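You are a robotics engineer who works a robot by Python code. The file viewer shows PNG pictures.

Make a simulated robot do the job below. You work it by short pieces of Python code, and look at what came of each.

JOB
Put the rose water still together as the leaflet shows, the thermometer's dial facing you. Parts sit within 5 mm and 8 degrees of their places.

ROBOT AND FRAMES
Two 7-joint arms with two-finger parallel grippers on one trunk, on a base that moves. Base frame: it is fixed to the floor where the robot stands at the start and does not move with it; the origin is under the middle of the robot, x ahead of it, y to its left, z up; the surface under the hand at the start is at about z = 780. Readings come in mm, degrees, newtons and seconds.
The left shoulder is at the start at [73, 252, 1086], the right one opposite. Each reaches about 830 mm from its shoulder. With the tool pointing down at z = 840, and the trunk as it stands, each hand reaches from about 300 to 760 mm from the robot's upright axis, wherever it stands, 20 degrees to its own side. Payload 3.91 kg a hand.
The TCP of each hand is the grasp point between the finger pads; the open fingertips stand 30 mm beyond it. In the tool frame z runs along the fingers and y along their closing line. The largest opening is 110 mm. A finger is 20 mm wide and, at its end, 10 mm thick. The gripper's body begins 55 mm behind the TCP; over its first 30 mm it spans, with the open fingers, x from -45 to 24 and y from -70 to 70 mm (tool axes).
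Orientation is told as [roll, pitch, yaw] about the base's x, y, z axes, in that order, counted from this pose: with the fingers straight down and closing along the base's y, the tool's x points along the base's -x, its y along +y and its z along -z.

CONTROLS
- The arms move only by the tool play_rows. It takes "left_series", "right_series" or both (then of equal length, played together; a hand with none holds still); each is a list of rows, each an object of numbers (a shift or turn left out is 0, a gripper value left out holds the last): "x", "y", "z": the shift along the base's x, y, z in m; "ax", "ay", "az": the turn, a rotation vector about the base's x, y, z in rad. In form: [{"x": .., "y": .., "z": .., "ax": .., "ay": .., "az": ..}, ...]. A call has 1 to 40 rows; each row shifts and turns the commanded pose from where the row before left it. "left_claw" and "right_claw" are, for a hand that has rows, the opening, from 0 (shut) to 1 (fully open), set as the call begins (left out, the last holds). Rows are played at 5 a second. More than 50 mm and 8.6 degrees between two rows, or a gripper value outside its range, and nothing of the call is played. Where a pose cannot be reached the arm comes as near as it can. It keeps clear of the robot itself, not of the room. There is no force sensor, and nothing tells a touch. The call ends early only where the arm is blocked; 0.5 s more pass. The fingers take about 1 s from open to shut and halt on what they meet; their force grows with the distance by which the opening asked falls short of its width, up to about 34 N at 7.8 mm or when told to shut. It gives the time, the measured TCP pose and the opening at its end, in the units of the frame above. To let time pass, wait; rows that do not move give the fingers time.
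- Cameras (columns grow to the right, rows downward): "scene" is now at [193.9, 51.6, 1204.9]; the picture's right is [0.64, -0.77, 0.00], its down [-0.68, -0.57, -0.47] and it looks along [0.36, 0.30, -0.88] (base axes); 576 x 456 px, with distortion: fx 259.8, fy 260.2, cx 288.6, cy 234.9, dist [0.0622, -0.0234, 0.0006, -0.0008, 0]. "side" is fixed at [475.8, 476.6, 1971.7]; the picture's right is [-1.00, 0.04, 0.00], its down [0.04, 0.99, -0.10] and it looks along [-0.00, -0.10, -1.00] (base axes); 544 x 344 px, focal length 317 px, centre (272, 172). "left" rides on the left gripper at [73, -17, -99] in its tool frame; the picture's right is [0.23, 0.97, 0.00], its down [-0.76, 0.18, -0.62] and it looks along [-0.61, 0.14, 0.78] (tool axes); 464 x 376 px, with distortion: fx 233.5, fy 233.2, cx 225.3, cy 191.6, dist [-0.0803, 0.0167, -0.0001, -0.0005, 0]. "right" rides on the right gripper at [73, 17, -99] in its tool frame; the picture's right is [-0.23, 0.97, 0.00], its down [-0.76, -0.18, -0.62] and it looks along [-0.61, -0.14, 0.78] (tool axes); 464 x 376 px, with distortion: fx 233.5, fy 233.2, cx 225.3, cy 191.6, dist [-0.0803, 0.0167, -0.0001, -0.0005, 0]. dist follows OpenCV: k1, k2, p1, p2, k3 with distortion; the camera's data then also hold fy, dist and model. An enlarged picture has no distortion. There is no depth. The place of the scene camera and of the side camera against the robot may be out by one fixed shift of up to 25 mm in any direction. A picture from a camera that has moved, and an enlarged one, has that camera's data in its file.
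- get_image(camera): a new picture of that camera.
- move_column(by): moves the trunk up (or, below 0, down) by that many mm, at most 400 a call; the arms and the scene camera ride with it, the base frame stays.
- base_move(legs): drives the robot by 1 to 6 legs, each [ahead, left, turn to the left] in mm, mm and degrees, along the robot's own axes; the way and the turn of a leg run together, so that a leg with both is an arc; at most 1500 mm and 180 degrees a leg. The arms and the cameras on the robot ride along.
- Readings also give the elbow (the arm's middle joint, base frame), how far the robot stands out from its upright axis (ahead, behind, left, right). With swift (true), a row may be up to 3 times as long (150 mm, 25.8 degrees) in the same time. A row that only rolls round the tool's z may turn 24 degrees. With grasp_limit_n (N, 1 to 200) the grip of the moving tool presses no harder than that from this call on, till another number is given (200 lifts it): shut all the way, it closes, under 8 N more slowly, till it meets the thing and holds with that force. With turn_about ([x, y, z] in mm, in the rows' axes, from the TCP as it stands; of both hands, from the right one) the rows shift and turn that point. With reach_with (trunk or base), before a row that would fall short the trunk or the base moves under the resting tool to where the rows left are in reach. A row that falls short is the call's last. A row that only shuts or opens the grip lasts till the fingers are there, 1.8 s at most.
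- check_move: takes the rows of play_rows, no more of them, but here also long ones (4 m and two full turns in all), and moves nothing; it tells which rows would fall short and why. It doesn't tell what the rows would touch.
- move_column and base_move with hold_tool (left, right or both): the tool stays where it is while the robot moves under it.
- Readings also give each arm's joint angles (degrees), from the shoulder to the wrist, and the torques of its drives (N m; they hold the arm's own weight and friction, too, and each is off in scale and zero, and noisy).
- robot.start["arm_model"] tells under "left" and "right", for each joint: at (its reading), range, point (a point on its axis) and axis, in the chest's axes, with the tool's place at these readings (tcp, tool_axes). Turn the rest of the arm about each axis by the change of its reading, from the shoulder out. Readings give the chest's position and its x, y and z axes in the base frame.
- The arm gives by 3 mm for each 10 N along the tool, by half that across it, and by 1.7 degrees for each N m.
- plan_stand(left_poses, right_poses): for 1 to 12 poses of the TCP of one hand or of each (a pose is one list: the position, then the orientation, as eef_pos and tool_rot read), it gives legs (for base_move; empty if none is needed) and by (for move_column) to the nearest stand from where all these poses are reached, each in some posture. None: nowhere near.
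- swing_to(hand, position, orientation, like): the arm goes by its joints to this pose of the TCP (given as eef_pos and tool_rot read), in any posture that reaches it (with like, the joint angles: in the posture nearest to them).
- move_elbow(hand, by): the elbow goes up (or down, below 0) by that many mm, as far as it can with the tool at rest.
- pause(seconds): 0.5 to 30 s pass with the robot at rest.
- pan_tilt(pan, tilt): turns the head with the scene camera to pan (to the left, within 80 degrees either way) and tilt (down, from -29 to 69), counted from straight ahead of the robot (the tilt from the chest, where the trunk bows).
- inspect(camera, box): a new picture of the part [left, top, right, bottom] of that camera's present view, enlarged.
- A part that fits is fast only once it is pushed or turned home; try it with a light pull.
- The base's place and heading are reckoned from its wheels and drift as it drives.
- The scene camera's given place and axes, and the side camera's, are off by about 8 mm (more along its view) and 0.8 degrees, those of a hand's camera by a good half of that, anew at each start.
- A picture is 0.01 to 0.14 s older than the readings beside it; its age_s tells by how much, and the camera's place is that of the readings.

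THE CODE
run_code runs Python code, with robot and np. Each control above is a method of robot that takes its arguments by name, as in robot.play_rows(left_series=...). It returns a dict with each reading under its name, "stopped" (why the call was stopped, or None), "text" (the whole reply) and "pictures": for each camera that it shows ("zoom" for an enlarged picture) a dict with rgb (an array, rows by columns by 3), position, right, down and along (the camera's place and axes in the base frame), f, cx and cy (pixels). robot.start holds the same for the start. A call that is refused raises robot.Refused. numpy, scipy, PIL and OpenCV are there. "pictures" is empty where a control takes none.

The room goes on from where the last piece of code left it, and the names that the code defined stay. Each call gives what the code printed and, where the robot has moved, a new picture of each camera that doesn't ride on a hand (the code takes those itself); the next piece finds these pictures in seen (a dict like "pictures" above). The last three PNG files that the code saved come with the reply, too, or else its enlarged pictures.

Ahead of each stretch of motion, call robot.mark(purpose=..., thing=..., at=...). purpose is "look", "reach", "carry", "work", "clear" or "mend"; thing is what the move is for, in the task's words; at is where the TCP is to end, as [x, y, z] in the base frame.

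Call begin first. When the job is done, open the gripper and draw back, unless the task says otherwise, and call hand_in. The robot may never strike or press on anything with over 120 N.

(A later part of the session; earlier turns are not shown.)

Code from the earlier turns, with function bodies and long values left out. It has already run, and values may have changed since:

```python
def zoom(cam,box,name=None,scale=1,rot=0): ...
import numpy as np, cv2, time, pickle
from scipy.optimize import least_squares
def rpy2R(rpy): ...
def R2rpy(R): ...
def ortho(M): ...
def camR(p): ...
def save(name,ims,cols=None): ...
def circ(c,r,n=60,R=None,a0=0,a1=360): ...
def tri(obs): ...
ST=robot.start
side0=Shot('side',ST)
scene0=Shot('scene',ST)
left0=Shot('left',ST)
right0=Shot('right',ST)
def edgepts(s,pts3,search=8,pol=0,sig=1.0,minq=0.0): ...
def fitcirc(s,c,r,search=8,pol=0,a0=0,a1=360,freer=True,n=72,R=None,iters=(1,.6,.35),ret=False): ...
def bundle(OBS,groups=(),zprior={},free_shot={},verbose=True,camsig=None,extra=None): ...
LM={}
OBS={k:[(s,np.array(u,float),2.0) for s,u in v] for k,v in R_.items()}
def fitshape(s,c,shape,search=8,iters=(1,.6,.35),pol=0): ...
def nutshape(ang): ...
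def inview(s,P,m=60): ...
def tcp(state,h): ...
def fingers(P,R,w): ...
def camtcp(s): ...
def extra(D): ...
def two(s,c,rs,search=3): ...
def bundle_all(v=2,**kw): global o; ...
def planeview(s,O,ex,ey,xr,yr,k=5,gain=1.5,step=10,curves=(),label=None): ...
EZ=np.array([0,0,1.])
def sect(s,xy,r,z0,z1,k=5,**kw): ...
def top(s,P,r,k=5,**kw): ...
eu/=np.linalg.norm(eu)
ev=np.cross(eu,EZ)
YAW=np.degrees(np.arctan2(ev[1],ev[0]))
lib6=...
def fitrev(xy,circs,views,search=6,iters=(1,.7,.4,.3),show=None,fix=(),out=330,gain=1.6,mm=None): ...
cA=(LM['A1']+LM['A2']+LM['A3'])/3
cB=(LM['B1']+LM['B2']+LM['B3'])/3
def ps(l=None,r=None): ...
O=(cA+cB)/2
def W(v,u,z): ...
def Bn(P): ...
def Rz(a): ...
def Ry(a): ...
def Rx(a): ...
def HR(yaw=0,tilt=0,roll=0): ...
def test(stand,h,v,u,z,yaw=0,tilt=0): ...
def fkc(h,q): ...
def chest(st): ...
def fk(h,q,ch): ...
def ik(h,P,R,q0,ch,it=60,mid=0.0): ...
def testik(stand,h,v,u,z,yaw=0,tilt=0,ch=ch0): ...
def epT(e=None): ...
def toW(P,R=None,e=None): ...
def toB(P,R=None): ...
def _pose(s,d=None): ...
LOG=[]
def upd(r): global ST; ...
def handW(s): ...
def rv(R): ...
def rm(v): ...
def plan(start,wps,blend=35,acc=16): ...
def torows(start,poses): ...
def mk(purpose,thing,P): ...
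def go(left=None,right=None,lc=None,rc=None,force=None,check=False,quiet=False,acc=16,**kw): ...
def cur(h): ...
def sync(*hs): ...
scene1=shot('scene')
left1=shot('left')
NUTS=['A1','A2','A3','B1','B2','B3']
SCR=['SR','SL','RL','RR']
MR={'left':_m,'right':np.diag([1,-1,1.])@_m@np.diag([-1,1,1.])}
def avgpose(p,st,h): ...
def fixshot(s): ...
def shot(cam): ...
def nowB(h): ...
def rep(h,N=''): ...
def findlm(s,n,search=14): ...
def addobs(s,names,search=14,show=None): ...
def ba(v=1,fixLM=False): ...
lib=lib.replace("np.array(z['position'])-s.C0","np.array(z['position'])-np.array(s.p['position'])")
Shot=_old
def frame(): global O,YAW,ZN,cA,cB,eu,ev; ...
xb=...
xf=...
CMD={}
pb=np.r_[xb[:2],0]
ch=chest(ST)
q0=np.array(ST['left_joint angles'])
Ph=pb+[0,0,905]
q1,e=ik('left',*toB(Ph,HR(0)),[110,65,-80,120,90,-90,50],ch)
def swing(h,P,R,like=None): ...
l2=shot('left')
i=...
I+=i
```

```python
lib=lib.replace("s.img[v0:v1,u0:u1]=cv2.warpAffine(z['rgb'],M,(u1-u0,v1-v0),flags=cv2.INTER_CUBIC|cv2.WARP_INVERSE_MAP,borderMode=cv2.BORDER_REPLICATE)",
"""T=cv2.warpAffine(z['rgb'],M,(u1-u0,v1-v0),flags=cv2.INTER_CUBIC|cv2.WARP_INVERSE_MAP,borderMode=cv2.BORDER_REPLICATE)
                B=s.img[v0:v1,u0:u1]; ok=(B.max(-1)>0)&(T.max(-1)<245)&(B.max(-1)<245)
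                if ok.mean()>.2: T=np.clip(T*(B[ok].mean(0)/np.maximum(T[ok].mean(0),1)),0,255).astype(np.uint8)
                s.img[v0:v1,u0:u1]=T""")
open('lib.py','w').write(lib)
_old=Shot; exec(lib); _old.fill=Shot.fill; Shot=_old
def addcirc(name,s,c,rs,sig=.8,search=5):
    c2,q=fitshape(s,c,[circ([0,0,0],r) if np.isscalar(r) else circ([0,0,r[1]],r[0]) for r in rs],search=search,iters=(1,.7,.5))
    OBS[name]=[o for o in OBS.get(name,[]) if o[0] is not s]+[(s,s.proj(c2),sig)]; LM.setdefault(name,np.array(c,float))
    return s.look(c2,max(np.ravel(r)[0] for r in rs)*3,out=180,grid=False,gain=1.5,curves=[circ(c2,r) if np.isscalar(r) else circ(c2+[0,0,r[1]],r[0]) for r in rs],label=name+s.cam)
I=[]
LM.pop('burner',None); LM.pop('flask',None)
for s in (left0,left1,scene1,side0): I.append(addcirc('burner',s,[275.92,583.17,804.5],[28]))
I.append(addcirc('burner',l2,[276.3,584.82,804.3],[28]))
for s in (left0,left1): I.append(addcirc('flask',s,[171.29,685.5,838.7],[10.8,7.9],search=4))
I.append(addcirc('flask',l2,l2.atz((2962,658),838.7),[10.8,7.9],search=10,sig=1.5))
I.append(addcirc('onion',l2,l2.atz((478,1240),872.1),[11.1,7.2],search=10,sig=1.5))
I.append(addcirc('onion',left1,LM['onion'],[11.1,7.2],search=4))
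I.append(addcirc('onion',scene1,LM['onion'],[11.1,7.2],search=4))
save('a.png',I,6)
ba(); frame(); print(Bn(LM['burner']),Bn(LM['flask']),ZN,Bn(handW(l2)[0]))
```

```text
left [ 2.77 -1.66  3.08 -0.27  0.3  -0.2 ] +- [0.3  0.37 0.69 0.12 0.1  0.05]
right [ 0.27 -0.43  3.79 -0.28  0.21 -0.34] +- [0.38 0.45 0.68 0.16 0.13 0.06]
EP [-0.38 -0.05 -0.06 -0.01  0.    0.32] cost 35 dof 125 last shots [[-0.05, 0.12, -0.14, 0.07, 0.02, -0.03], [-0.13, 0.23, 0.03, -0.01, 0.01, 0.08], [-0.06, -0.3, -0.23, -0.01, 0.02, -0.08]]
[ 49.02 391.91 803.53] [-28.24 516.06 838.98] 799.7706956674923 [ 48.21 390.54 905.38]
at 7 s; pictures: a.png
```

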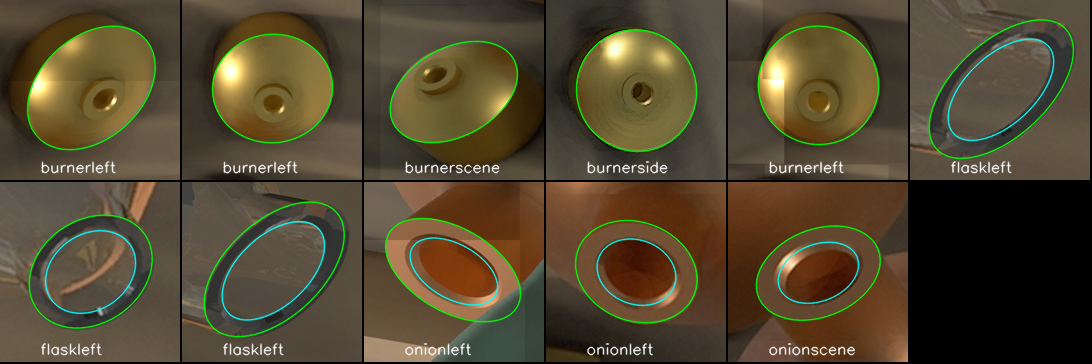

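```python
def grip(h,w=0,force=200):
    r=upd(robot.play_rows(**{h+'_series':[{}],h+'_claw':float(w/110),'grasp_limit_n':force})); rep(h); return r
pb=np.r_[LM['burner'][:2],0]
go(left=[(pb+[0,0,870],HR(0),25),(pb+[0,0,821],None,18)],lc=78,right=[(W(110,-320,1020),HR(0),48)])
grip('left',0,25)
l3=shot('left')
x,i=fitrev(pb,[(9.1,817.5),(28,803.5)],[(l3,0,None),(l3,1,(0,60))],show='burner',out=500,fix=(3,5))
P,R=handW(l3); print('in hand',R.T@(np.r_[x[:2],803.5]-P))
save('a.png',i)
```

```text
left 10 at [ 49.2 392.  821.1] err [0.2 0.1 0.1] rot [-0.1 -0.2 -0. ] w 78.0 q [100, 76, -80, 119, 81, -83, 42] t 9.5
right 10 at [ 110.5 -320.5 1020.2] err [ 0.6 -0.3  0.2] rot [0.1 0.1 0. ] w 109.8 q [133, 60, -84, 106, 101, -104, 47] t 9.5
left  at [ 49.3 392.  821.2] err [0.2 0.2 0.2] rot [-0.2 -0.1 -0. ] w 54.8 q [100, 76, -80, 119, 81, -83, 42] t 11.1
burner xy [276.69 584.82] r,z [[9.0, 817.5], [28.0, 803.5]] res 0.05
in hand [-0.35  0.24 17.73]
at 11 s; pictures: scene, side, a.png
```

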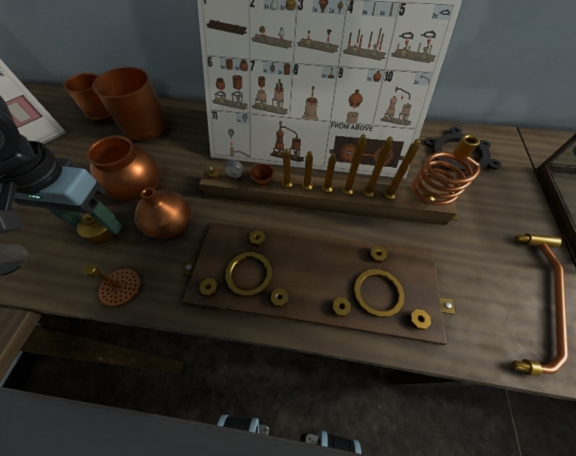

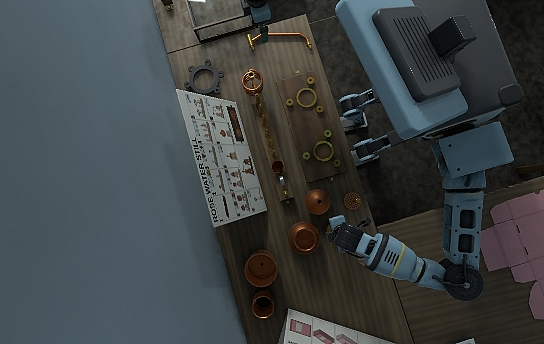

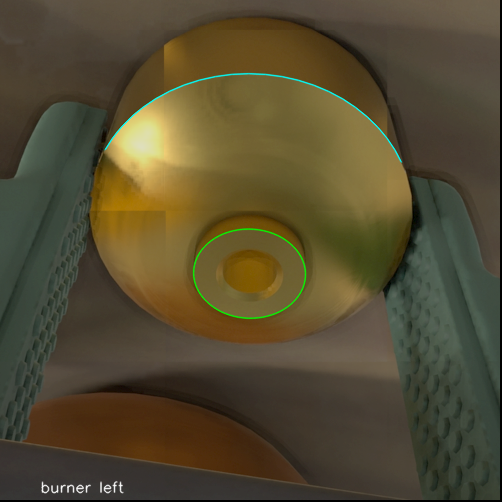

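```python
mk('carry','burner',W(0,105,829))
go(left=[(pb+[0,0,930],None,40,45),(W(0,105,930),None,48,50),(W(0,105,853),None,30)])
l4=shot('left'); sc=shot('scene')
I=addobs(l4,[n for n in NUTS+['SL'] if inview(l4,LM[n])],search=10)
I.append(l4.crop((1620,1000),3000,1700,out=1000,gain=1.4))
save('a.png',I[:-1],8); save('b.png',I[-1])
```

```text
left 14 at [ -0.1 105.3 852.7] err [-0.2  0.2 -0.3] rot [ 0.2 -0.1  0. ] w 54.8 q [107, 32, -84, 127, 79, -96, 94] t 14.3
left {'A1': [-0.0, 1.3], 'A2': [-0.2, 0.9], 'A3': [0.1, 1.0], 'SL': [0.4, 1.9]}
at 14 s; pictures: scene, side, a.png, b.png
```

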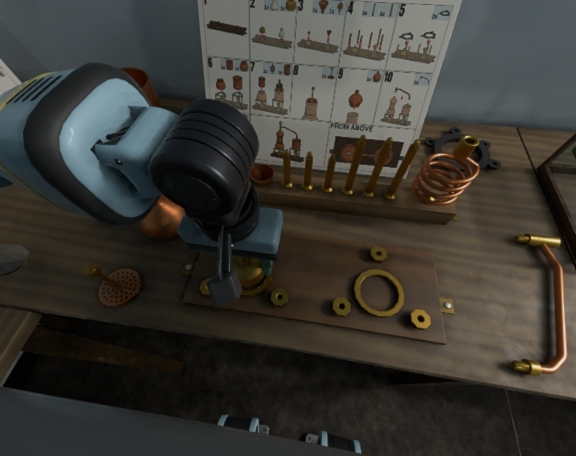

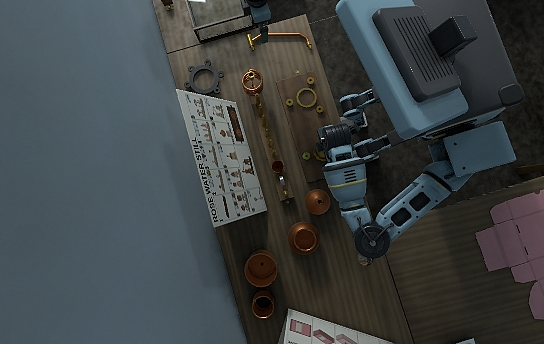

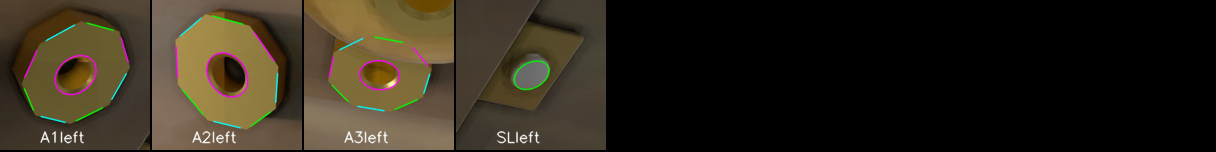

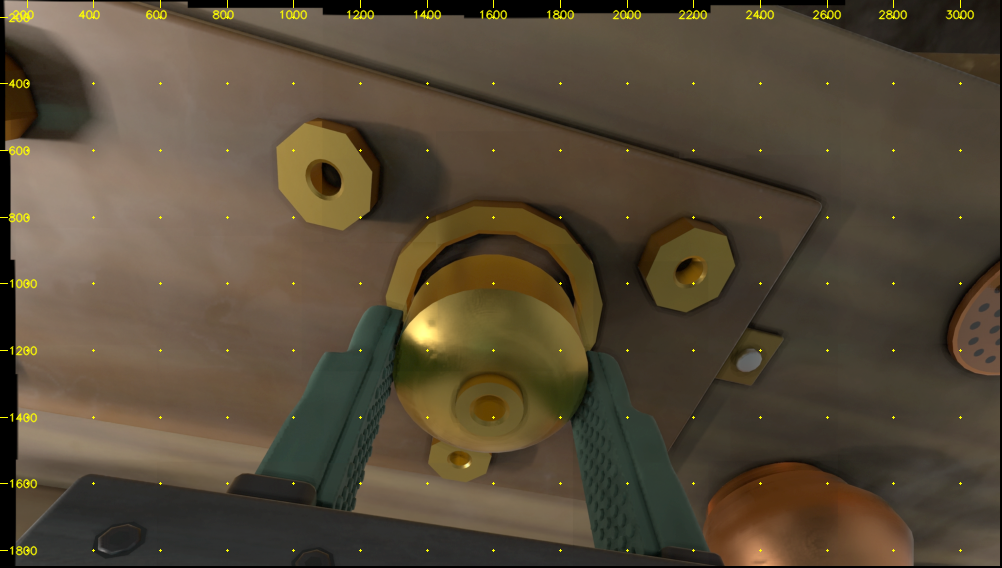

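```python
ba(); frame(); P,R=handW(l4); print('ZN',ZN,'hand',Bn(P),'cmd',Bn(cur('left')[0]))
c=P+R@[-.35,.24,17.7]
x,i=fitrev(c,[(9.0,c[2]+14),(28,c[2]),(28,c[2]-24)],[(l4,0,None),(l4,1,(0,60)),(l4,2,(0,50))],show='burner',out=400,fix=(2,4,6))
print(Bn(x[:2]),Bn(cA))
x2,i2=fitrev(cA,[(37.5,796),(30.5,796)],[(l4,0,(0,60))],show='seat',out=400,fix=(0,1))
save('a.png',i+i2)
```

```text
left [ 2.81 -1.7   2.98 -0.29  0.28 -0.21] +- [0.27 0.33 0.68 0.1  0.09 0.05]
right [ 0.29 -0.36  3.69 -0.26  0.2  -0.34] +- [0.36 0.42 0.68 0.15 0.12 0.06]
EP [-0.12 -0.63 -0.04 -0.02 -0.    0.34] cost 40 dof 133 last shots [[-0.12, 0.32, -0.03, 0.02, 0.01, 0.06], [0.02, -0.38, -0.08, -0.09, -0.02, 0.05], [-0.03, -0.21, -0.09, 0.01, 0.01, -0.09]]
ZN 800.2698400275835 hand [ -0.07 104.31 852.65] cmd [  0.12 104.5  853.02]
burner xy [298.55 293.71] r,z [[9.0, 849.3], [28.0, 835.3], [28.0, 810.7]] res 0.12
[  0.13 104.5 ] [  0.   105.14 800.27]
seat xy [298.26 294.3 ] r,z [[37.5, 797.0], [30.5, 796.0]] res 0.27
at 14 s; pictures: a.png
```

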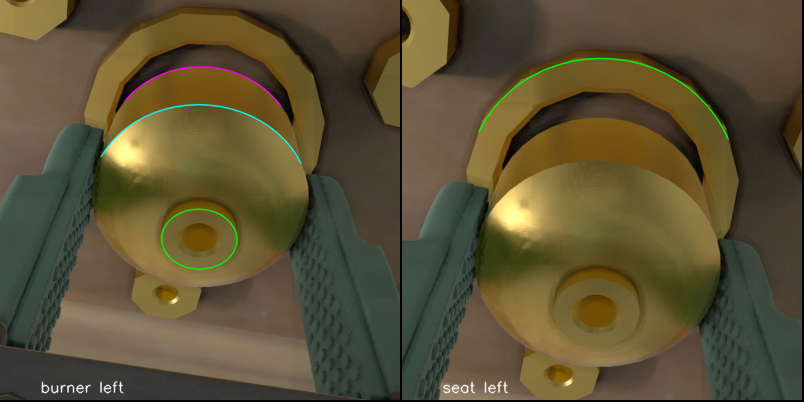

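```python
P,R=cur('left'); T=P+np.r_[cA[:2]-x[:2],0]
def atz(P,z): return np.r_[P[:2],z]
go(left=[(atz(T,842),None,10,5),(atz(T,827.3),None,5)])
print(ST['left_joint torques'],LOG[-2]['left_joint torques'])
l5=shot('left'); P,R=handW(l5)
def pnp(s,names,search=8,sig=(2,.25)):
    "refine a hand picture's pose on the nuts"
    I=[]; uv=[]; 
    for n in names:
        c,q=findlm(s,n,search); uv.append(s.proj(c)); I.append(s.look(c,40,out=130,gain=1.5,grid=False,curves=[c+p for p in nutshape(36.3)] if n in NUTS else [circ(c,4.4)],label=n))
    X=np.array([LM[n] for n in names]); uv=np.array(uv); w=np.array([1/.6 if n in NUTS else 1/1.5 for n in names])[:,None]
    def res(d): s.d=d; return np.r_[((s.proj(X)-uv)*w).ravel(),d/np.repeat(sig,3)]
    o=least_squares(res,s.d.copy(),loss='soft_l1',f_scale=2); s.d=o.x; print('pnp',s.cam,names,o.x.round(2),'maxres %.1f'%np.abs(o.fun[:-6]).max()); return I
I=pnp(l5,['A1','A2'],sig=(1,.1)); P,R=handW(l5); print('hand',Bn(P))
c=P+R@[-.35,.24,17.4]
x,i=fitrev(c,[(9.0,c[2]+14),(28,c[2])],[(l5,0,None),(l5,1,(0,60))],show='burner',out=500,fix=(2,4)); print(Bn(x[:2]))
save('a.png',i)
```

```text
left 5 at [ -0.  105.  831.1] err [ 0.  -0.1  3.8] rot [-0.1 -0.3 -0. ] w 54.8 q [105, 33, -87, 127, 76, -94, 93] t 15.5
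[10.15, 0.51, 4.11, 0.95, -0.01, 0.43, -0.04] [14.6, 0.24, 7.35, 1.19, 0.05, 0.04, -0.04]
pnp left ['A1', 'A2'] [-0.26  0.04  0.57 -0.01 -0.    0.05] maxres 0.1
hand [ -0.29 105.17 831.69]
burner xy [298.19 294.52] r,z [[9.0, 828.2], [28.0, 814.2]] res 0.06
[ -0.01 105.37]
at 16 s; pictures: scene, side, a.png
```

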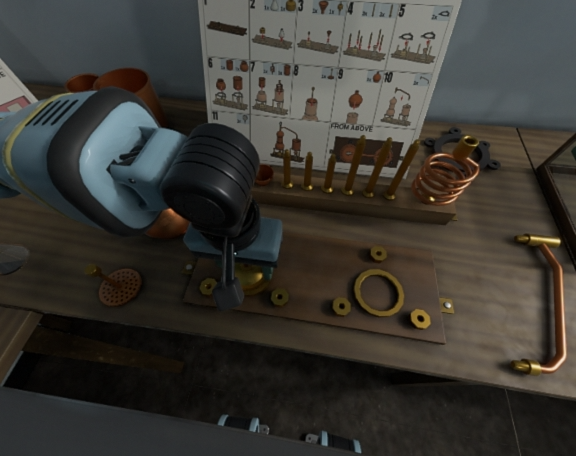

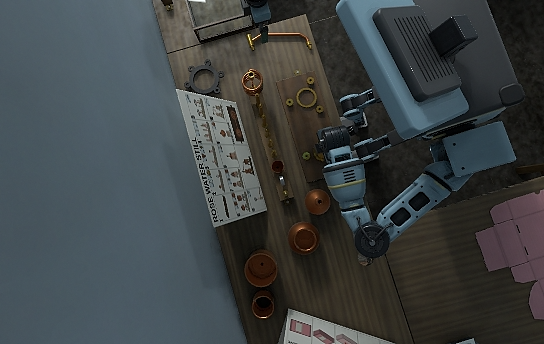

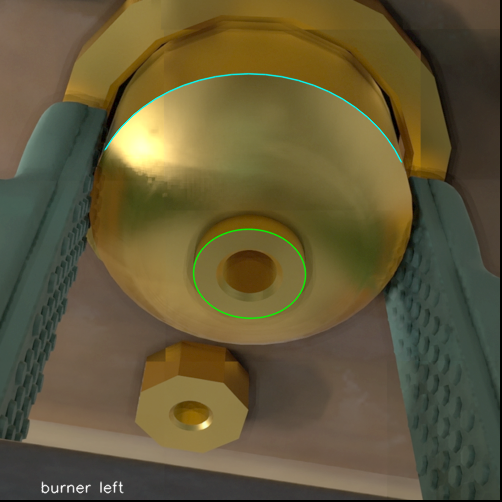

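```python
def octa(c): return circ(c,14,9,a0=36.3,a1=396.3)
I=[l5.look(LM['A3']-[0,0,5],45,out=450,gain=1.6,grid=False,curves=[octa(LM['A3']),octa(LM['A3']-[0,0,10]),octa(LM['A3']-[0,0,14])]),
scene1.look(LM['A3']-[0,0,5],45,out=450,gain=1.8,grid=False,curves=[octa(LM['A3']),octa(LM['A3']-[0,0,10]),octa(LM['A3']-[0,0,14])]),
left0.look(cB-[0,0,5],95,out=450,gain=1.8,grid=False,curves=[circ(atz(cB,790.2),29,17,a0=36.3,a1=396.3),circ(atz(cB,786.2),29,17,a0=36.3,a1=396.3)])]
save('a.png',I)
save('b.png',[scene1.look(atz(cB,792),95,out=600,gain=1.8,grid=False,curves=[circ(atz(cB,790.2),29,17,a0=36.3,a1=396.3),circ(atz(cB,786.2),38,17,a0=36.3,a1=396.3)]),
right0.look(atz(cB,792)+35*ev,75,out=600,gain=1.8,grid=False,curves=[circ(atz(cB,790.2),29,17,a0=36.3,a1=396.3)])])
```

```text
at 16 s; pictures: a.png, b.png
```

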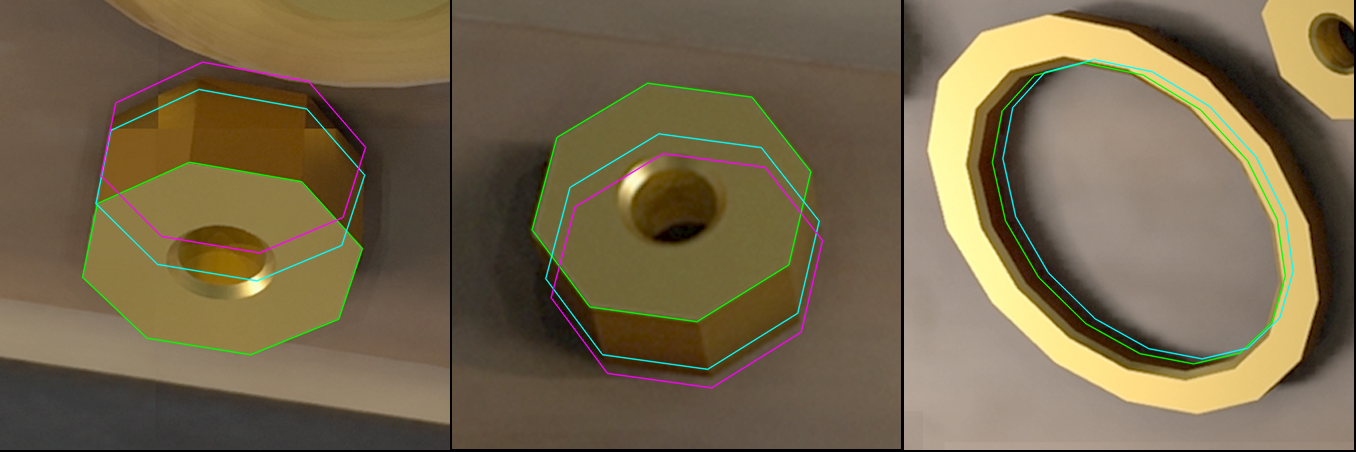

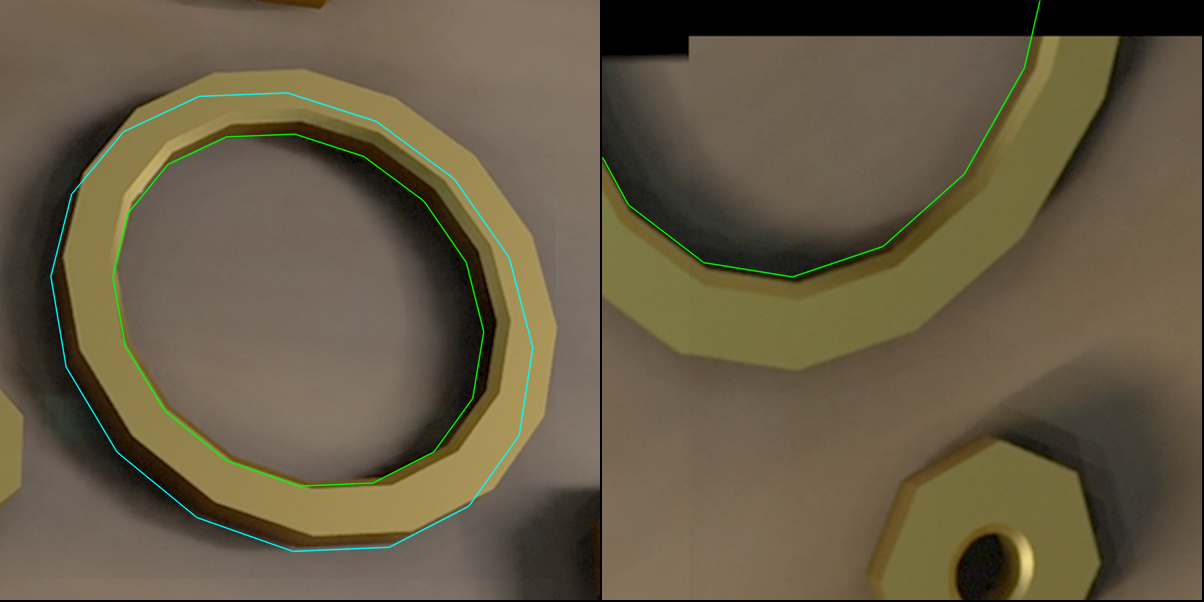

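```python
mk('work','burner',atz(T,834))
go(left=[(atz(T,834),None,4)])
print(ST['left_joint torques'])
l6=shot('left'); I=pnp(l6,['A1','A2'],sig=(1,.1)); P,R=handW(l6); print('hand',Bn(P))
c=P+R@[-.35,.24,17.4]
x,i=fitrev(c,[(9.0,c[2]+14),(28,c[2])],[(l6,0,None),(l6,1,(0,60))],show='burner',out=500,fix=(2,4)); print(Bn(x[:2]))
save('a.png',i)
```

```text
left 2 at [  0.1 105.5 833.1] err [ 0.1  0.3 -0.9] rot [ 0.1 -0.   0.1] w 54.8 q [105, 32, -86, 127, 77, -94, 93] t 16.4
[14.93, 0.15, 7.39, 1.81, 0.1, -0.02, -0.08]
pnp left ['A1', 'A2'] [-0.18 -0.39  0.31 -0.    0.   -0.02] maxres 0.0
hand [ -0.13 105.09 833.37]
burner xy [298.37 294.5 ] r,z [[9.0, 829.9], [28.0, 815.8]] res 0.06
[  0.15 105.3 ]
at 16 s; pictures: scene, side, a.png
```

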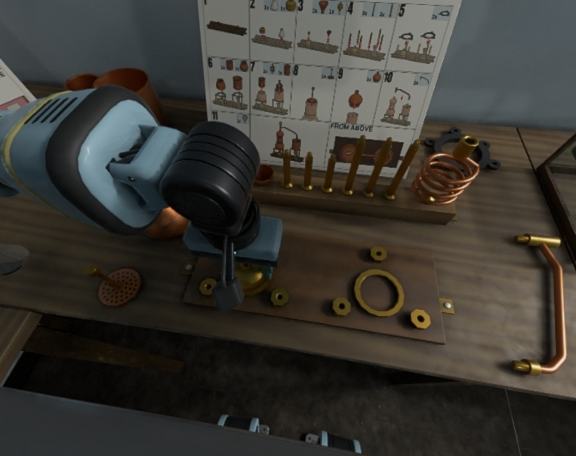

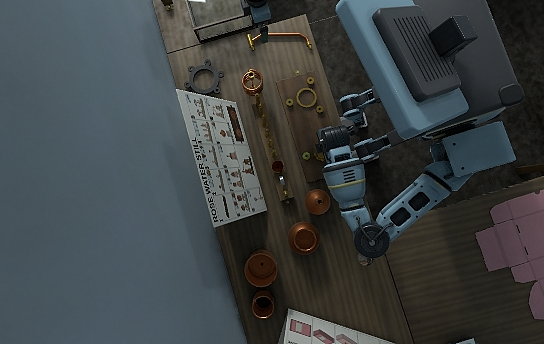

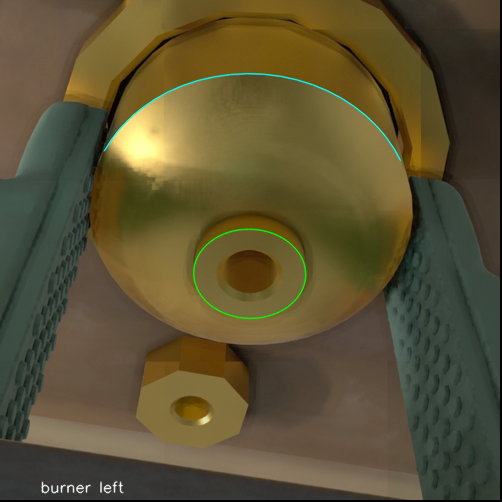

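```python
mk('carry','burner',atz(T,830.5))
go(left=[(atz(T,830.3),None,4)],quiet=True)
mk('clear','burner',atz(T,900))
grip('left',72)
pf=atz(LM['flask'],0)
mk('reach','flask',atz(pf,857))
go(left=[(atz(T,922),None,40,45),(atz(pf,922),None,48,30),(atz(pf,892),None,25)])
l7=shot('left')
x,i=fitrev(pf,[(10.8,839),(7.9,839),(27.5,779)],[(l7,0,None),(l7,1,None),(l7,2,(0,70))],show='flask',out=500,fix=(3,5,7),search=8); print(Bn(x[:2]),Bn(pf))
sc=shot('scene')
x2,i2=fitrev(cA,[(9,828.2),(28,814.2)],[(sc,0,(180,100)),(sc,1,None)],show='burner',out=500,fix=(0,1)); 
save('a.png',i+i2)
```

```text
left  at [ -0.4 105.  830. ] err [-0.4 -0.2 -0.3] rot [ 0.  -0.2  0. ] w 71.7 q [105, 33, -87, 127, 76, -94, 94] t 17.4
left 14 at [-28.7 516.  891.4] err [-0.5  0.2 -0.6] rot [-0.  -0.1 -0.1] w 71.7 q [104, 101, -76, 120, 91, -86, 20] t 20.7
flask xy [170.88 685.55] r,z [[10.9, 840.6], [8.2, 839.0], [27.5, 779.0]] res 0.20
[-28.4  515.62] [-28.2  515.59   0.  ]
burner xy [298.27 294.29] r,z [[7.8, 827.0], [28.8, 810.7]] res 0.51
at 21 s; pictures: scene, side, a.png
```

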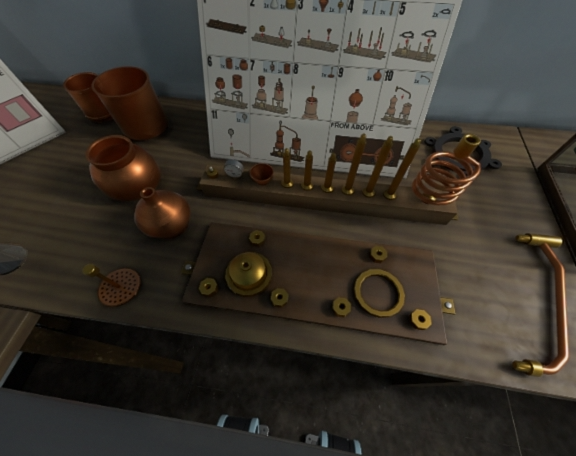

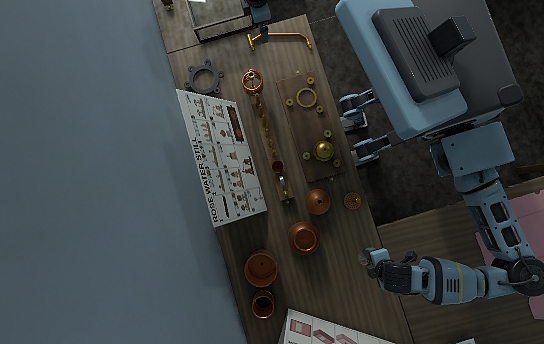

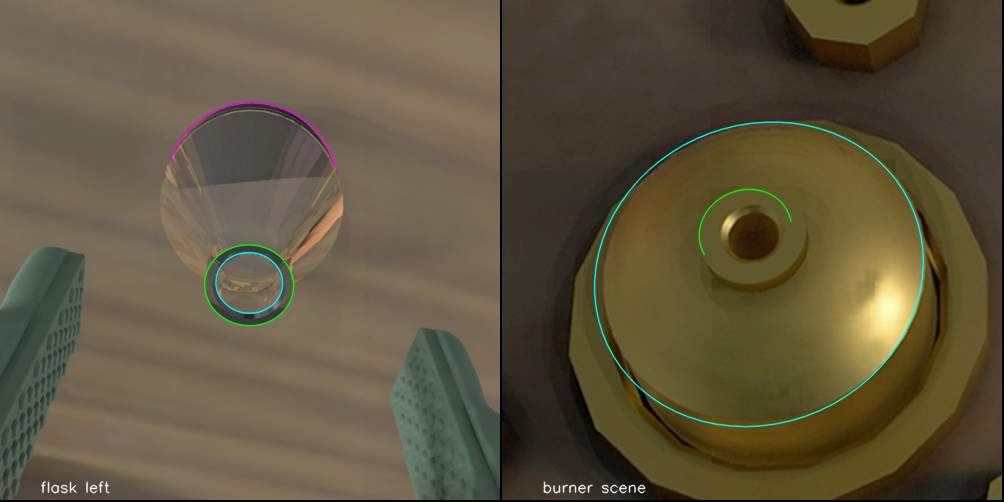

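```python
pf=np.r_[(x[:2]+pf[:2])/2,0]
go(left=[(atz(pf,858),None,14)],lc=42,quiet=True)
grip('left',0,18)
mk('carry','flask',atz(cB,868))
go(left=[(atz(pf,960),None,40,50),(atz(cB,960),None,48,50),(atz(cB,888),None,28)])
l8=shot('left'); I=pnp(l8,['B1','B2'],sig=(1,.12)); P,R=handW(l8); print('hand',Bn(P))
c=P+R@[0,0,18]
x,i=fitrev(c,[(10.9,c[2]),(8.1,c[2]),(27.5,c[2]-61)],[(l8,0,None),(l8,1,None),(l8,2,(0,60))],show='flask',out=600,fix=(2,6),search=8); print(Bn(x[:2]),Bn(cB))
save('a.png',i+I)
```

```text
left  at [-28.9 515.8 858.4] err [-0.6  0.1  0.4] rot [-0.  -0.2  0. ] w 21.2 q [101, 100, -79, 120, 88, -80, 20] t 23.1
left 20 at [  -1.2 -104.1  887.3] err [-1.4  0.7 -0.7] rot [ 0.1 -0.2 -0.1] w 21.2 q [118, -5, -89, 97, 87, -92, 102] t 27.5
pnp left ['B1', 'B2'] [-0.19 -0.7   1.33 -0.04 -0.01  0.09] maxres 0.2
hand [  -1.55 -104.69  888.64]
flask xy [347.16  90.06] r,z [[10.7, 873.8], [8.0, 872.4], [27.5, 815.5]] res 0.20
[  -2.24 -104.86] [  -0.   -105.14  800.27]
at 28 s; pictures: scene, side, a.png
```

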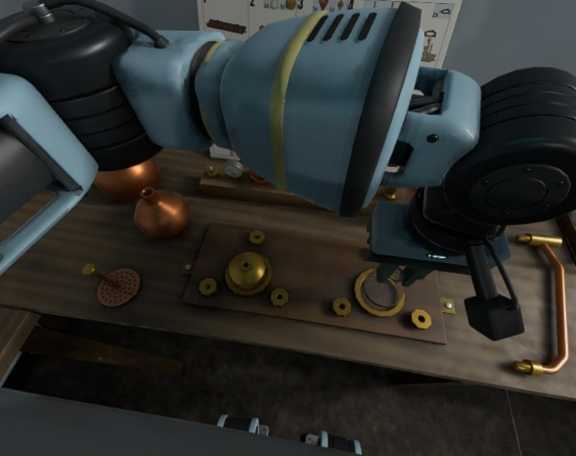

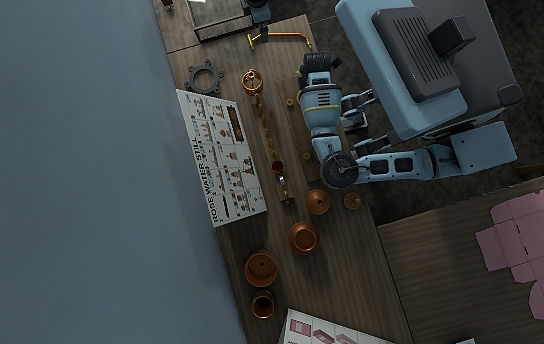

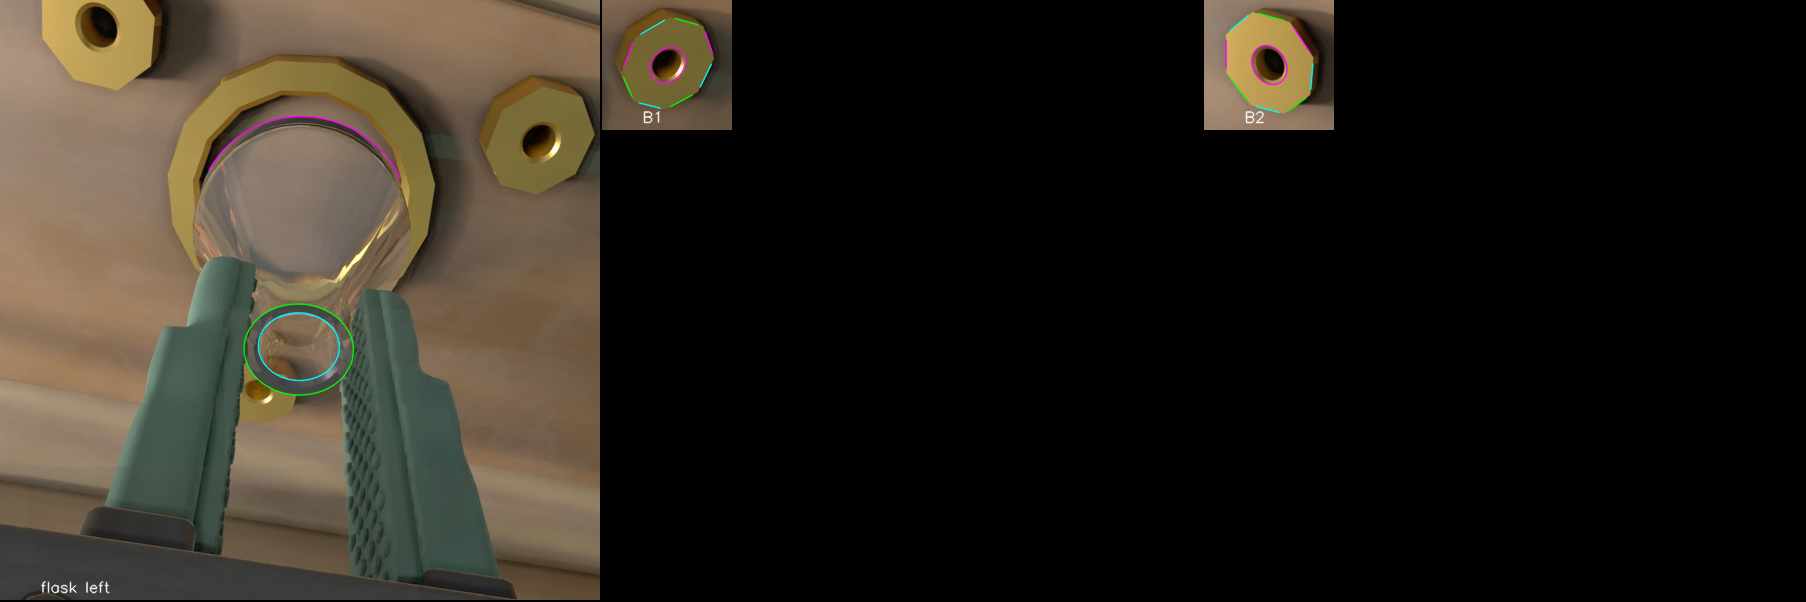

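```python
lib6=lib6.replace("    for i in fix: pw[i]=100\n","    fr=np.array([i for i in range(len(x)) if i not in fix])\n    def full(y): z=x0.copy(); z[fr]=y; return z\n").replace("o=least_squares(res,x,loss='cauchy',f_scale=max(.6,search*f/5)); x=o.x","o=least_squares(lambda y:res(full(y)),x[fr],loss='cauchy',f_scale=max(.6,search*f/5)); x=full(o.x)")
open('lib6.py','w').write(lib6); exec(lib6)
def scshot(names=None):
    s=shot('scene'); s.d=SCD.copy()
    if names: pnp(s,names,sig=(3,.3))
    return s
SCD=scene1.d.copy()
x,i=fitrev(pf,[(10.9,839.5),(8.1,838.2),(27.5,779)],[(l7,0,None),(l7,1,None),(l7,2,(0,70))],show='flask',fix=(3,5,7),search=8); print(Bn(x[:2]))
x,i=fitrev(c,[(10.9,P[2]-18.9),(8.1,P[2]-20.2),(27.5,P[2]-79.4)],[(l8,0,None),(l8,1,None),(l8,2,(0,60))],show='flask',out=500,fix=(3,5,7),search=12); print(Bn(x[:2]),Bn(cB))
x1,_=fitrev(c,[(10.9,P[2]-18.9),(8.1,P[2]-20.2)],[(l8,0,None),(l8,1,None)],fix=(3,5),search=12); print(Bn(x1[:2]))
x2,_=fitrev(c,[(27.7,P[2]-79.4)],[(l8,0,(0,70))],fix=(2,3),search=12); print(Bn(x2[:2]))
sc=scshot(['A1','A2','A3','B1','B2'])
i.append(sc.look(atz(cB,810),100,out=500,gain=1.6,grid=False,curves=[circ(atz(x2,P[2]-79.4),27.7)]))
save('a.png',i)
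```

```text
flask xy [171.43 685.81] r,z [[11.0, 839.5], [8.1, 838.2], [27.8, 779.0]] res 0.23
[-27.81 515.74]
flask xy [348.79  90.52] r,z [[10.1, 869.7], [9.2, 868.4], [27.5, 809.2]] res 0.62
[  -0.55 -104.81] [  -0.   -105.14  800.27]
None xy [348.76  90.56] r,z [[10.1, 869.7], [9.2, 868.4]] res 0.71
[  -0.57 -104.77]
None xy [349.05  90.49] r,z [[27.7, 809.2]] res 0.33
[  -0.3 -104.9]
pnp scene ['A1', 'A2', 'A3', 'B1', 'B2'] [ 0.87  1.49 -0.62  0.06  0.    0.07] maxres 0.3
at 28 s; pictures: a.png
```

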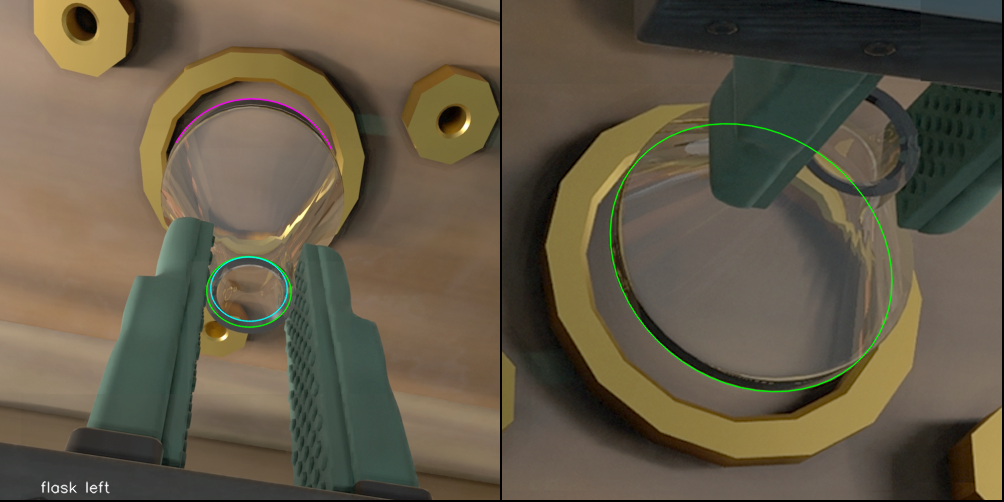

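```python
P,R=cur('left'); T=P+np.r_[cB[:2]-x2[:2],0]
go(left=[(atz(T,878),None,10,5),(atz(T,866.3),None,5)])
print(ST['left_joint torques'],LOG[-2]['left_joint torques'])
l9=shot('left'); I=pnp(l9,['B1','B2'],sig=(1,.12)); P,R=handW(l9); print('hand',Bn(P))
save('a.png',l9.look(atz(cB,810),110,out=500,gain=1.5,grid=False))
```

```text
left 4 at [  -0.8 -104.8  867.9] err [-1.2  0.3  1.6] rot [-0.  -0.2  0. ] w 21.2 q [116, -5, -90, 97, 85, -90, 102] t 28.6
[13.79, 0.18, 6.71, 0.55, 0.01, 0.11, -0.04] [15.62, 0.48, 7.94, 0.19, 0.01, 0.09, -0.04]
pnp left ['B1', 'B2'] [ 0.31 -0.33  0.37 -0.01 -0.02 -0.02] maxres 0.0
hand [  -0.53 -105.28  868.25]
at 29 s; pictures: scene, side, a.png
```

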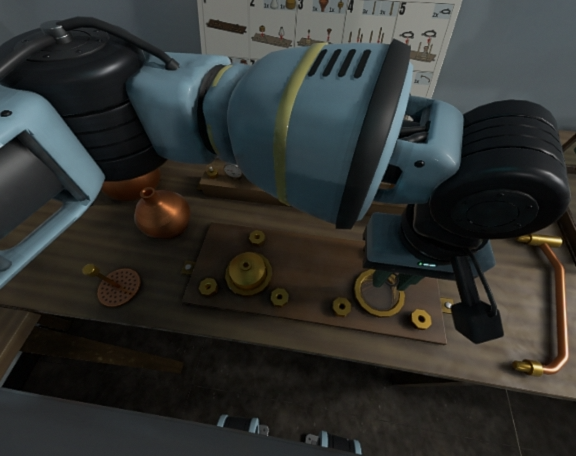

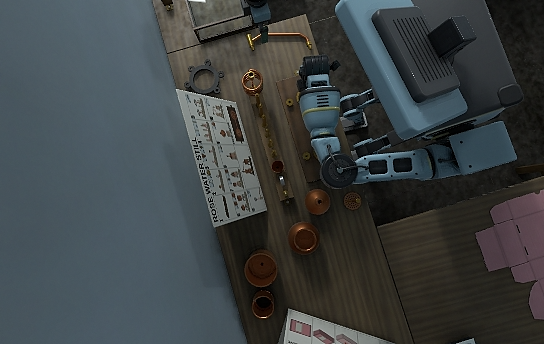

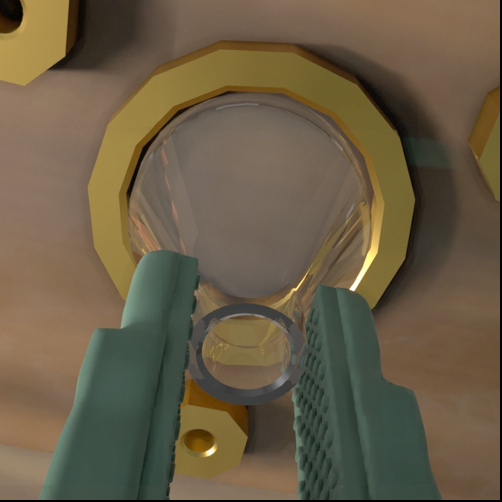

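```python
I=[]
xw,i=fitrev(W(180,214,0),[(10.3,824),(10.3,815)],[(scene0,0,None),(scene1,0,None),(left1,0,None),(left0,0,None),(side0,0,None),(scene0,1,(0,70)),(scene1,1,(0,70))],show='wick',out=200,search=5);I+=i; print(Bn(xw[:2]))
xu,i=fitrev(W(180,116.3,0),[(20.4,839.5),(22.2,839.5),(11,815)],[(s,0,None) for s in (scene0,scene1,left0,left1,side0)]+[(scene0,1,(180,100)),(scene1,1,(180,100)),(scene0,2,(0,50)),(scene1,2,(0,50))],show='funnel',out=200,search=3);I+=i; print(Bn(xu[:2]))
XL={}
for k,u in enumerate([69,31,-7,-45,-83,-121]):
    zs=888.5 if k<3 else 928.5
    vs=[(s,0,(0,100)) for s in (scene0,scene1)]+[(s,1,(0,60)) for s in (scene0,scene1)]+([(left0,0,(0,100))] if k<4 else [(right0,0,(0,100))])
    XL[k],i=fitrev(W(180,u,0),[(10.3,817),(10.3,815)],vs,show='leg%d'%k,out=200,search=5); print(Bn(XL[k][:2]))
    if k in(0,5): I+=i
save('a.png',I,6)
save('b.png',[sect(scene1,XL[k],16,800,950,5) for k in range(6)]+[sect(scene1,xw,20,795,850,8),sect(scene0,xu,28,790,865,6)])
```

```text
wick xy [446.28 443.61] r,z [[9.9, 824.8], [9.8, 816.1]] res 0.23
[179.89 213.97]
funnel xy [470.28 348.73] r,z [[20.4, 840.2], [21.4, 839.3], [11.6, 816.5]] res 0.23
[180.08 116.1 ]
leg0 xy [481.61 302.97] r,z [[11.0, 819.5], [10.1, 815.6]] res 0.24
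[179.95  68.96]
leg1 xy [490.89 266.18] r,z [[11.0, 819.4], [10.7, 816.1]] res 0.25
[180.    31.01]
leg2 xy [500.08 229.27] r,z [[10.9, 819.2], [8.3, 813.3]] res 0.26
[179.94  -7.02]
leg3 xy [509.53 192.4 ] r,z [[11.0, 818.9], [6.2, 810.6]] res 0.24
[180.15 -45.08]
leg4 xy [519.16 155.51] r,z [[11.0, 818.6], [5.2, 809.0]] res 0.24
[180.51 -83.2 ]
leg5 xy [528.39 118.55] r,z [[11.0, 818.6], [5.4, 809.5]] res 0.22
[ 180.47 -121.3 ]
at 29 s; pictures: a.png
```

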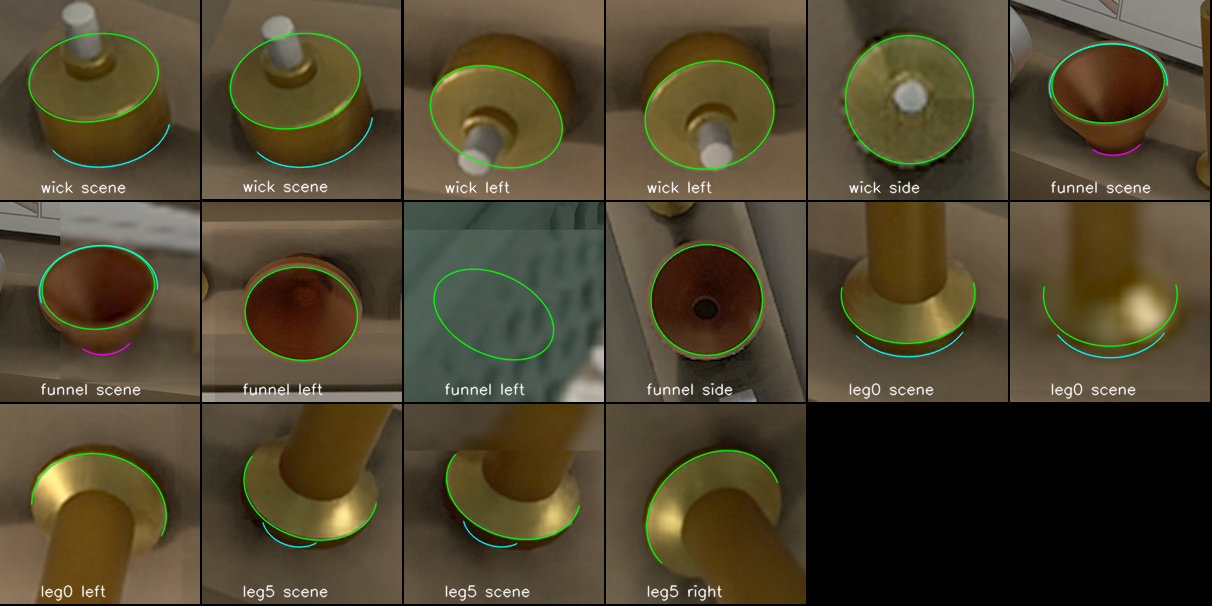

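```python
mk('clear','flask',atz(T,915))
grip('left',40)
pw=W(179.9,214,0)
mk('reach','wick holder',atz(pw,847.5))
go(left=[(atz(T,920),None,35,30),(W(110,170,935),HR(-70),48,60),(atz(pw,885),HR(-90),35)])
s=shot('left')
x,i=fitrev(pw,[(9.9,824.8),(9.9,816)],[(s,0,None),(s,1,(0,70))],show='wick',out=450,fix=(3,5),search=12); print(Bn(x[:2]))
I=i+addobs(s,[n for n in NUTS+['SL','RL'] if inview(s,LM[n])],search=12)
save('a.png',[i[0],s.crop((1620,1000),3000,1700,out=900,gain=1.4)]); 
if len(I)>1: save('b.png',I[1:])
l10=s
```

```text
left  at [   0.  -105.2  865.5] err [-0.3  0.1 -0.8] rot [ 0.1 -0.2  0. ] w 40.4 q [116, -5, -91, 97, 85, -90, 102] t 29.1
left 15 at [178.6 215.1 884.4] err [-1.5  0.7 -0.6] rot [-0.1 -0.2 -0. ] w 40.4 q [116, 40, -85, 95, 86, -92, -35] t 32.5
wick xy [446.03 442.77] r,z [[9.9, 824.8], [9.9, 816.0]] res 0.14
[179.44 213.21]
left {'A2': [-0.2, -0.4], 'A3': [-0.3, -0.3], 'B1': [-0.5, -2.3], 'B2': [2.1, 11.7], 'B3': [-0.2, -0.1], 'RL': [-0.3, -0.3]}
at 33 s; pictures: scene, side, a.png, b.png
```

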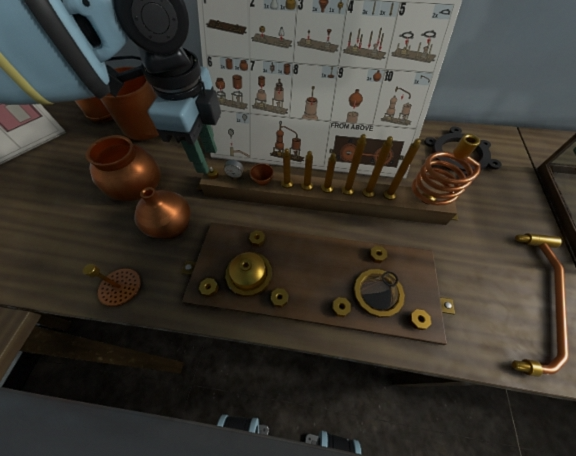

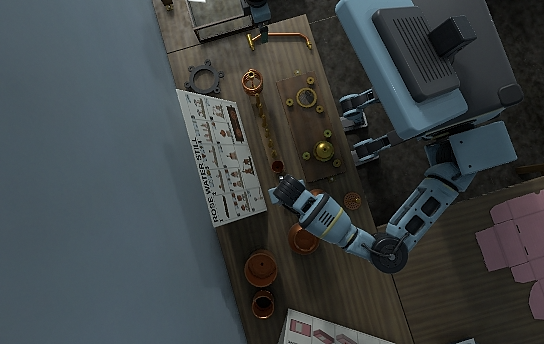

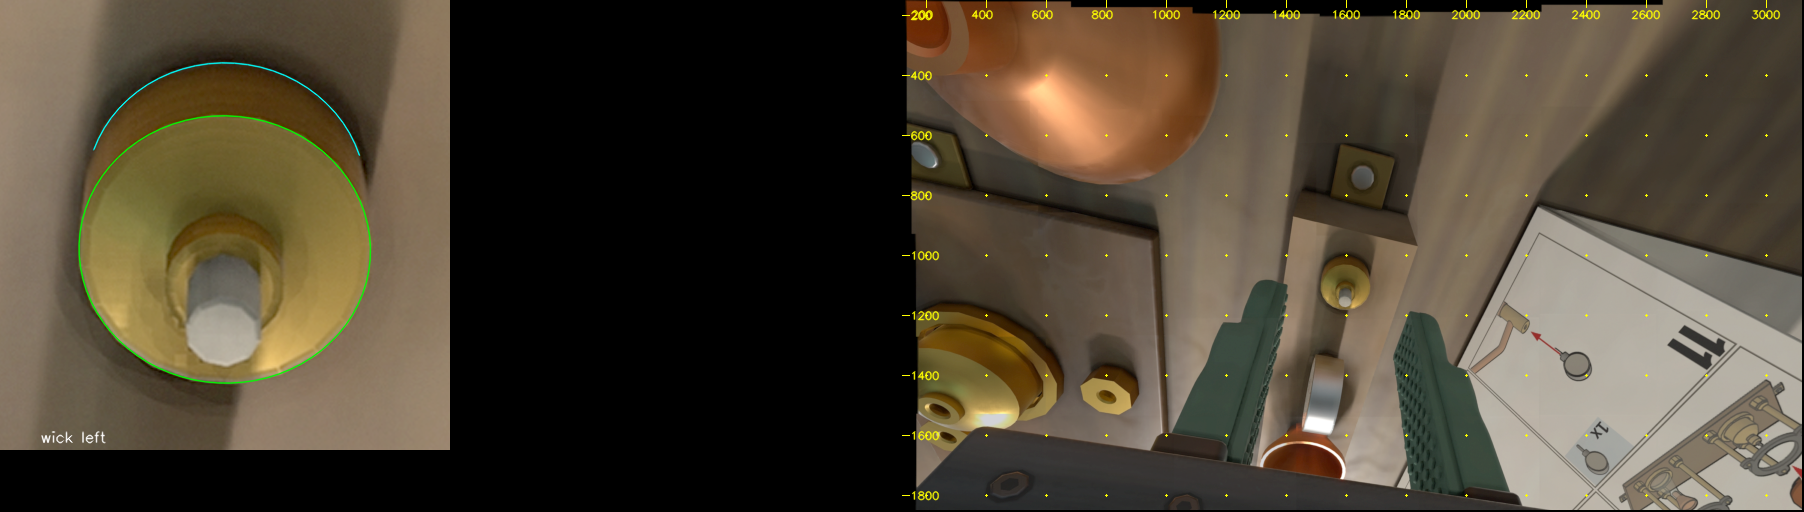

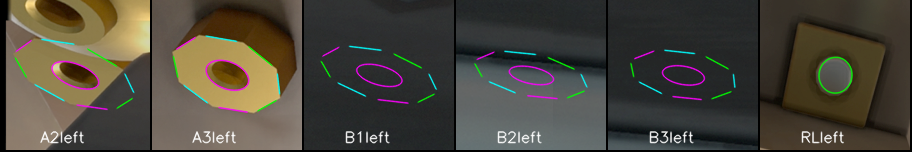

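```python
def drop(s,names):
    for n in names: OBS[n]=[o for o in OBS[n] if o[0] is not s]
def hitbox(C,d,lo,hi):
    t0=(lo-C)/d; t1=(hi-C)/d; a=np.minimum(t0,t1).max(); b=np.maximum(t0,t1).min(); return a<b and b>0 and a<1
def visible(s,P,r=14):
    if not inview(s,P,100): return False
    if s.cam not in MR: return True
    H,R=handW(s); C=R.T@(s.pose()[0]-H); w=s.state[s.cam+'_grip_width']/2
    bx=[([-45,-72,-140],[25,72,-55]),([-11,w,-55],[11,w+16,30]),([-11,-w-16,-55],[11,-w,30])]
    for p in circ(P,r,7):
        d=R.T@(p-H)-C+1e-6
        if any(hitbox(C,d,np.array(a),np.array(b)) for a,b in bx): return False
    return True
drop(l10,['A2','B1','B2','B3'])
print([n for n in NUTS+SCR if visible(l10,LM[n])])
LM.pop('wick',None)
I=[addcirc('wick',s_,W(179.9,214,824.8),[9.9],search=4) for s_ in (scene0,scene1,left0,left1)]+[addcirc('wick',l10,np.r_[x[:2],824.8],[9.9],search=4)]
I+=addobs(l10,['SL'],search=10)
l8.d[:]=0; I+=addobs(l8,['B1','B2'])
ba(); frame(); print(ZN,Bn(LM['wick']),Bn(handW(l10)[0]),Bn(cur('left')[0]),Bn(toW(nowB('left')[0])))
save('a.png',I)
```

```text
['A3', 'RL']
left {'SL': [0.3, 0.3]}
left {'B1': [0.1, 0.3], 'B2': [-0.3, 1.0]}
left [ 2.72 -1.55  2.69 -0.25  0.32 -0.22] +- [0.24 0.29 0.59 0.08 0.08 0.05]
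right [ 0.15 -0.33  3.46 -0.26  0.25 -0.32] +- [0.34 0.4  0.6  0.14 0.11 0.06]
EP [-0.21 -0.66  0.06 -0.02 -0.    0.35] cost 51 dof 150 last shots [[-0.01, -0.23, -0.28, -0.09, -0.03, 0.04], [0.05, 0.23, -0.0, 0.02, 0.04, 0.05], [-0.03, -0.16, -0.11, 0.03, 0.02, -0.11]]
800.4440045800621 [179.57 213.73 825.44] [178.88 215.16 884.47] [180.04 213.82 885.1 ] [178.78 214.88 884.53]
at 33 s; pictures: a.png
```

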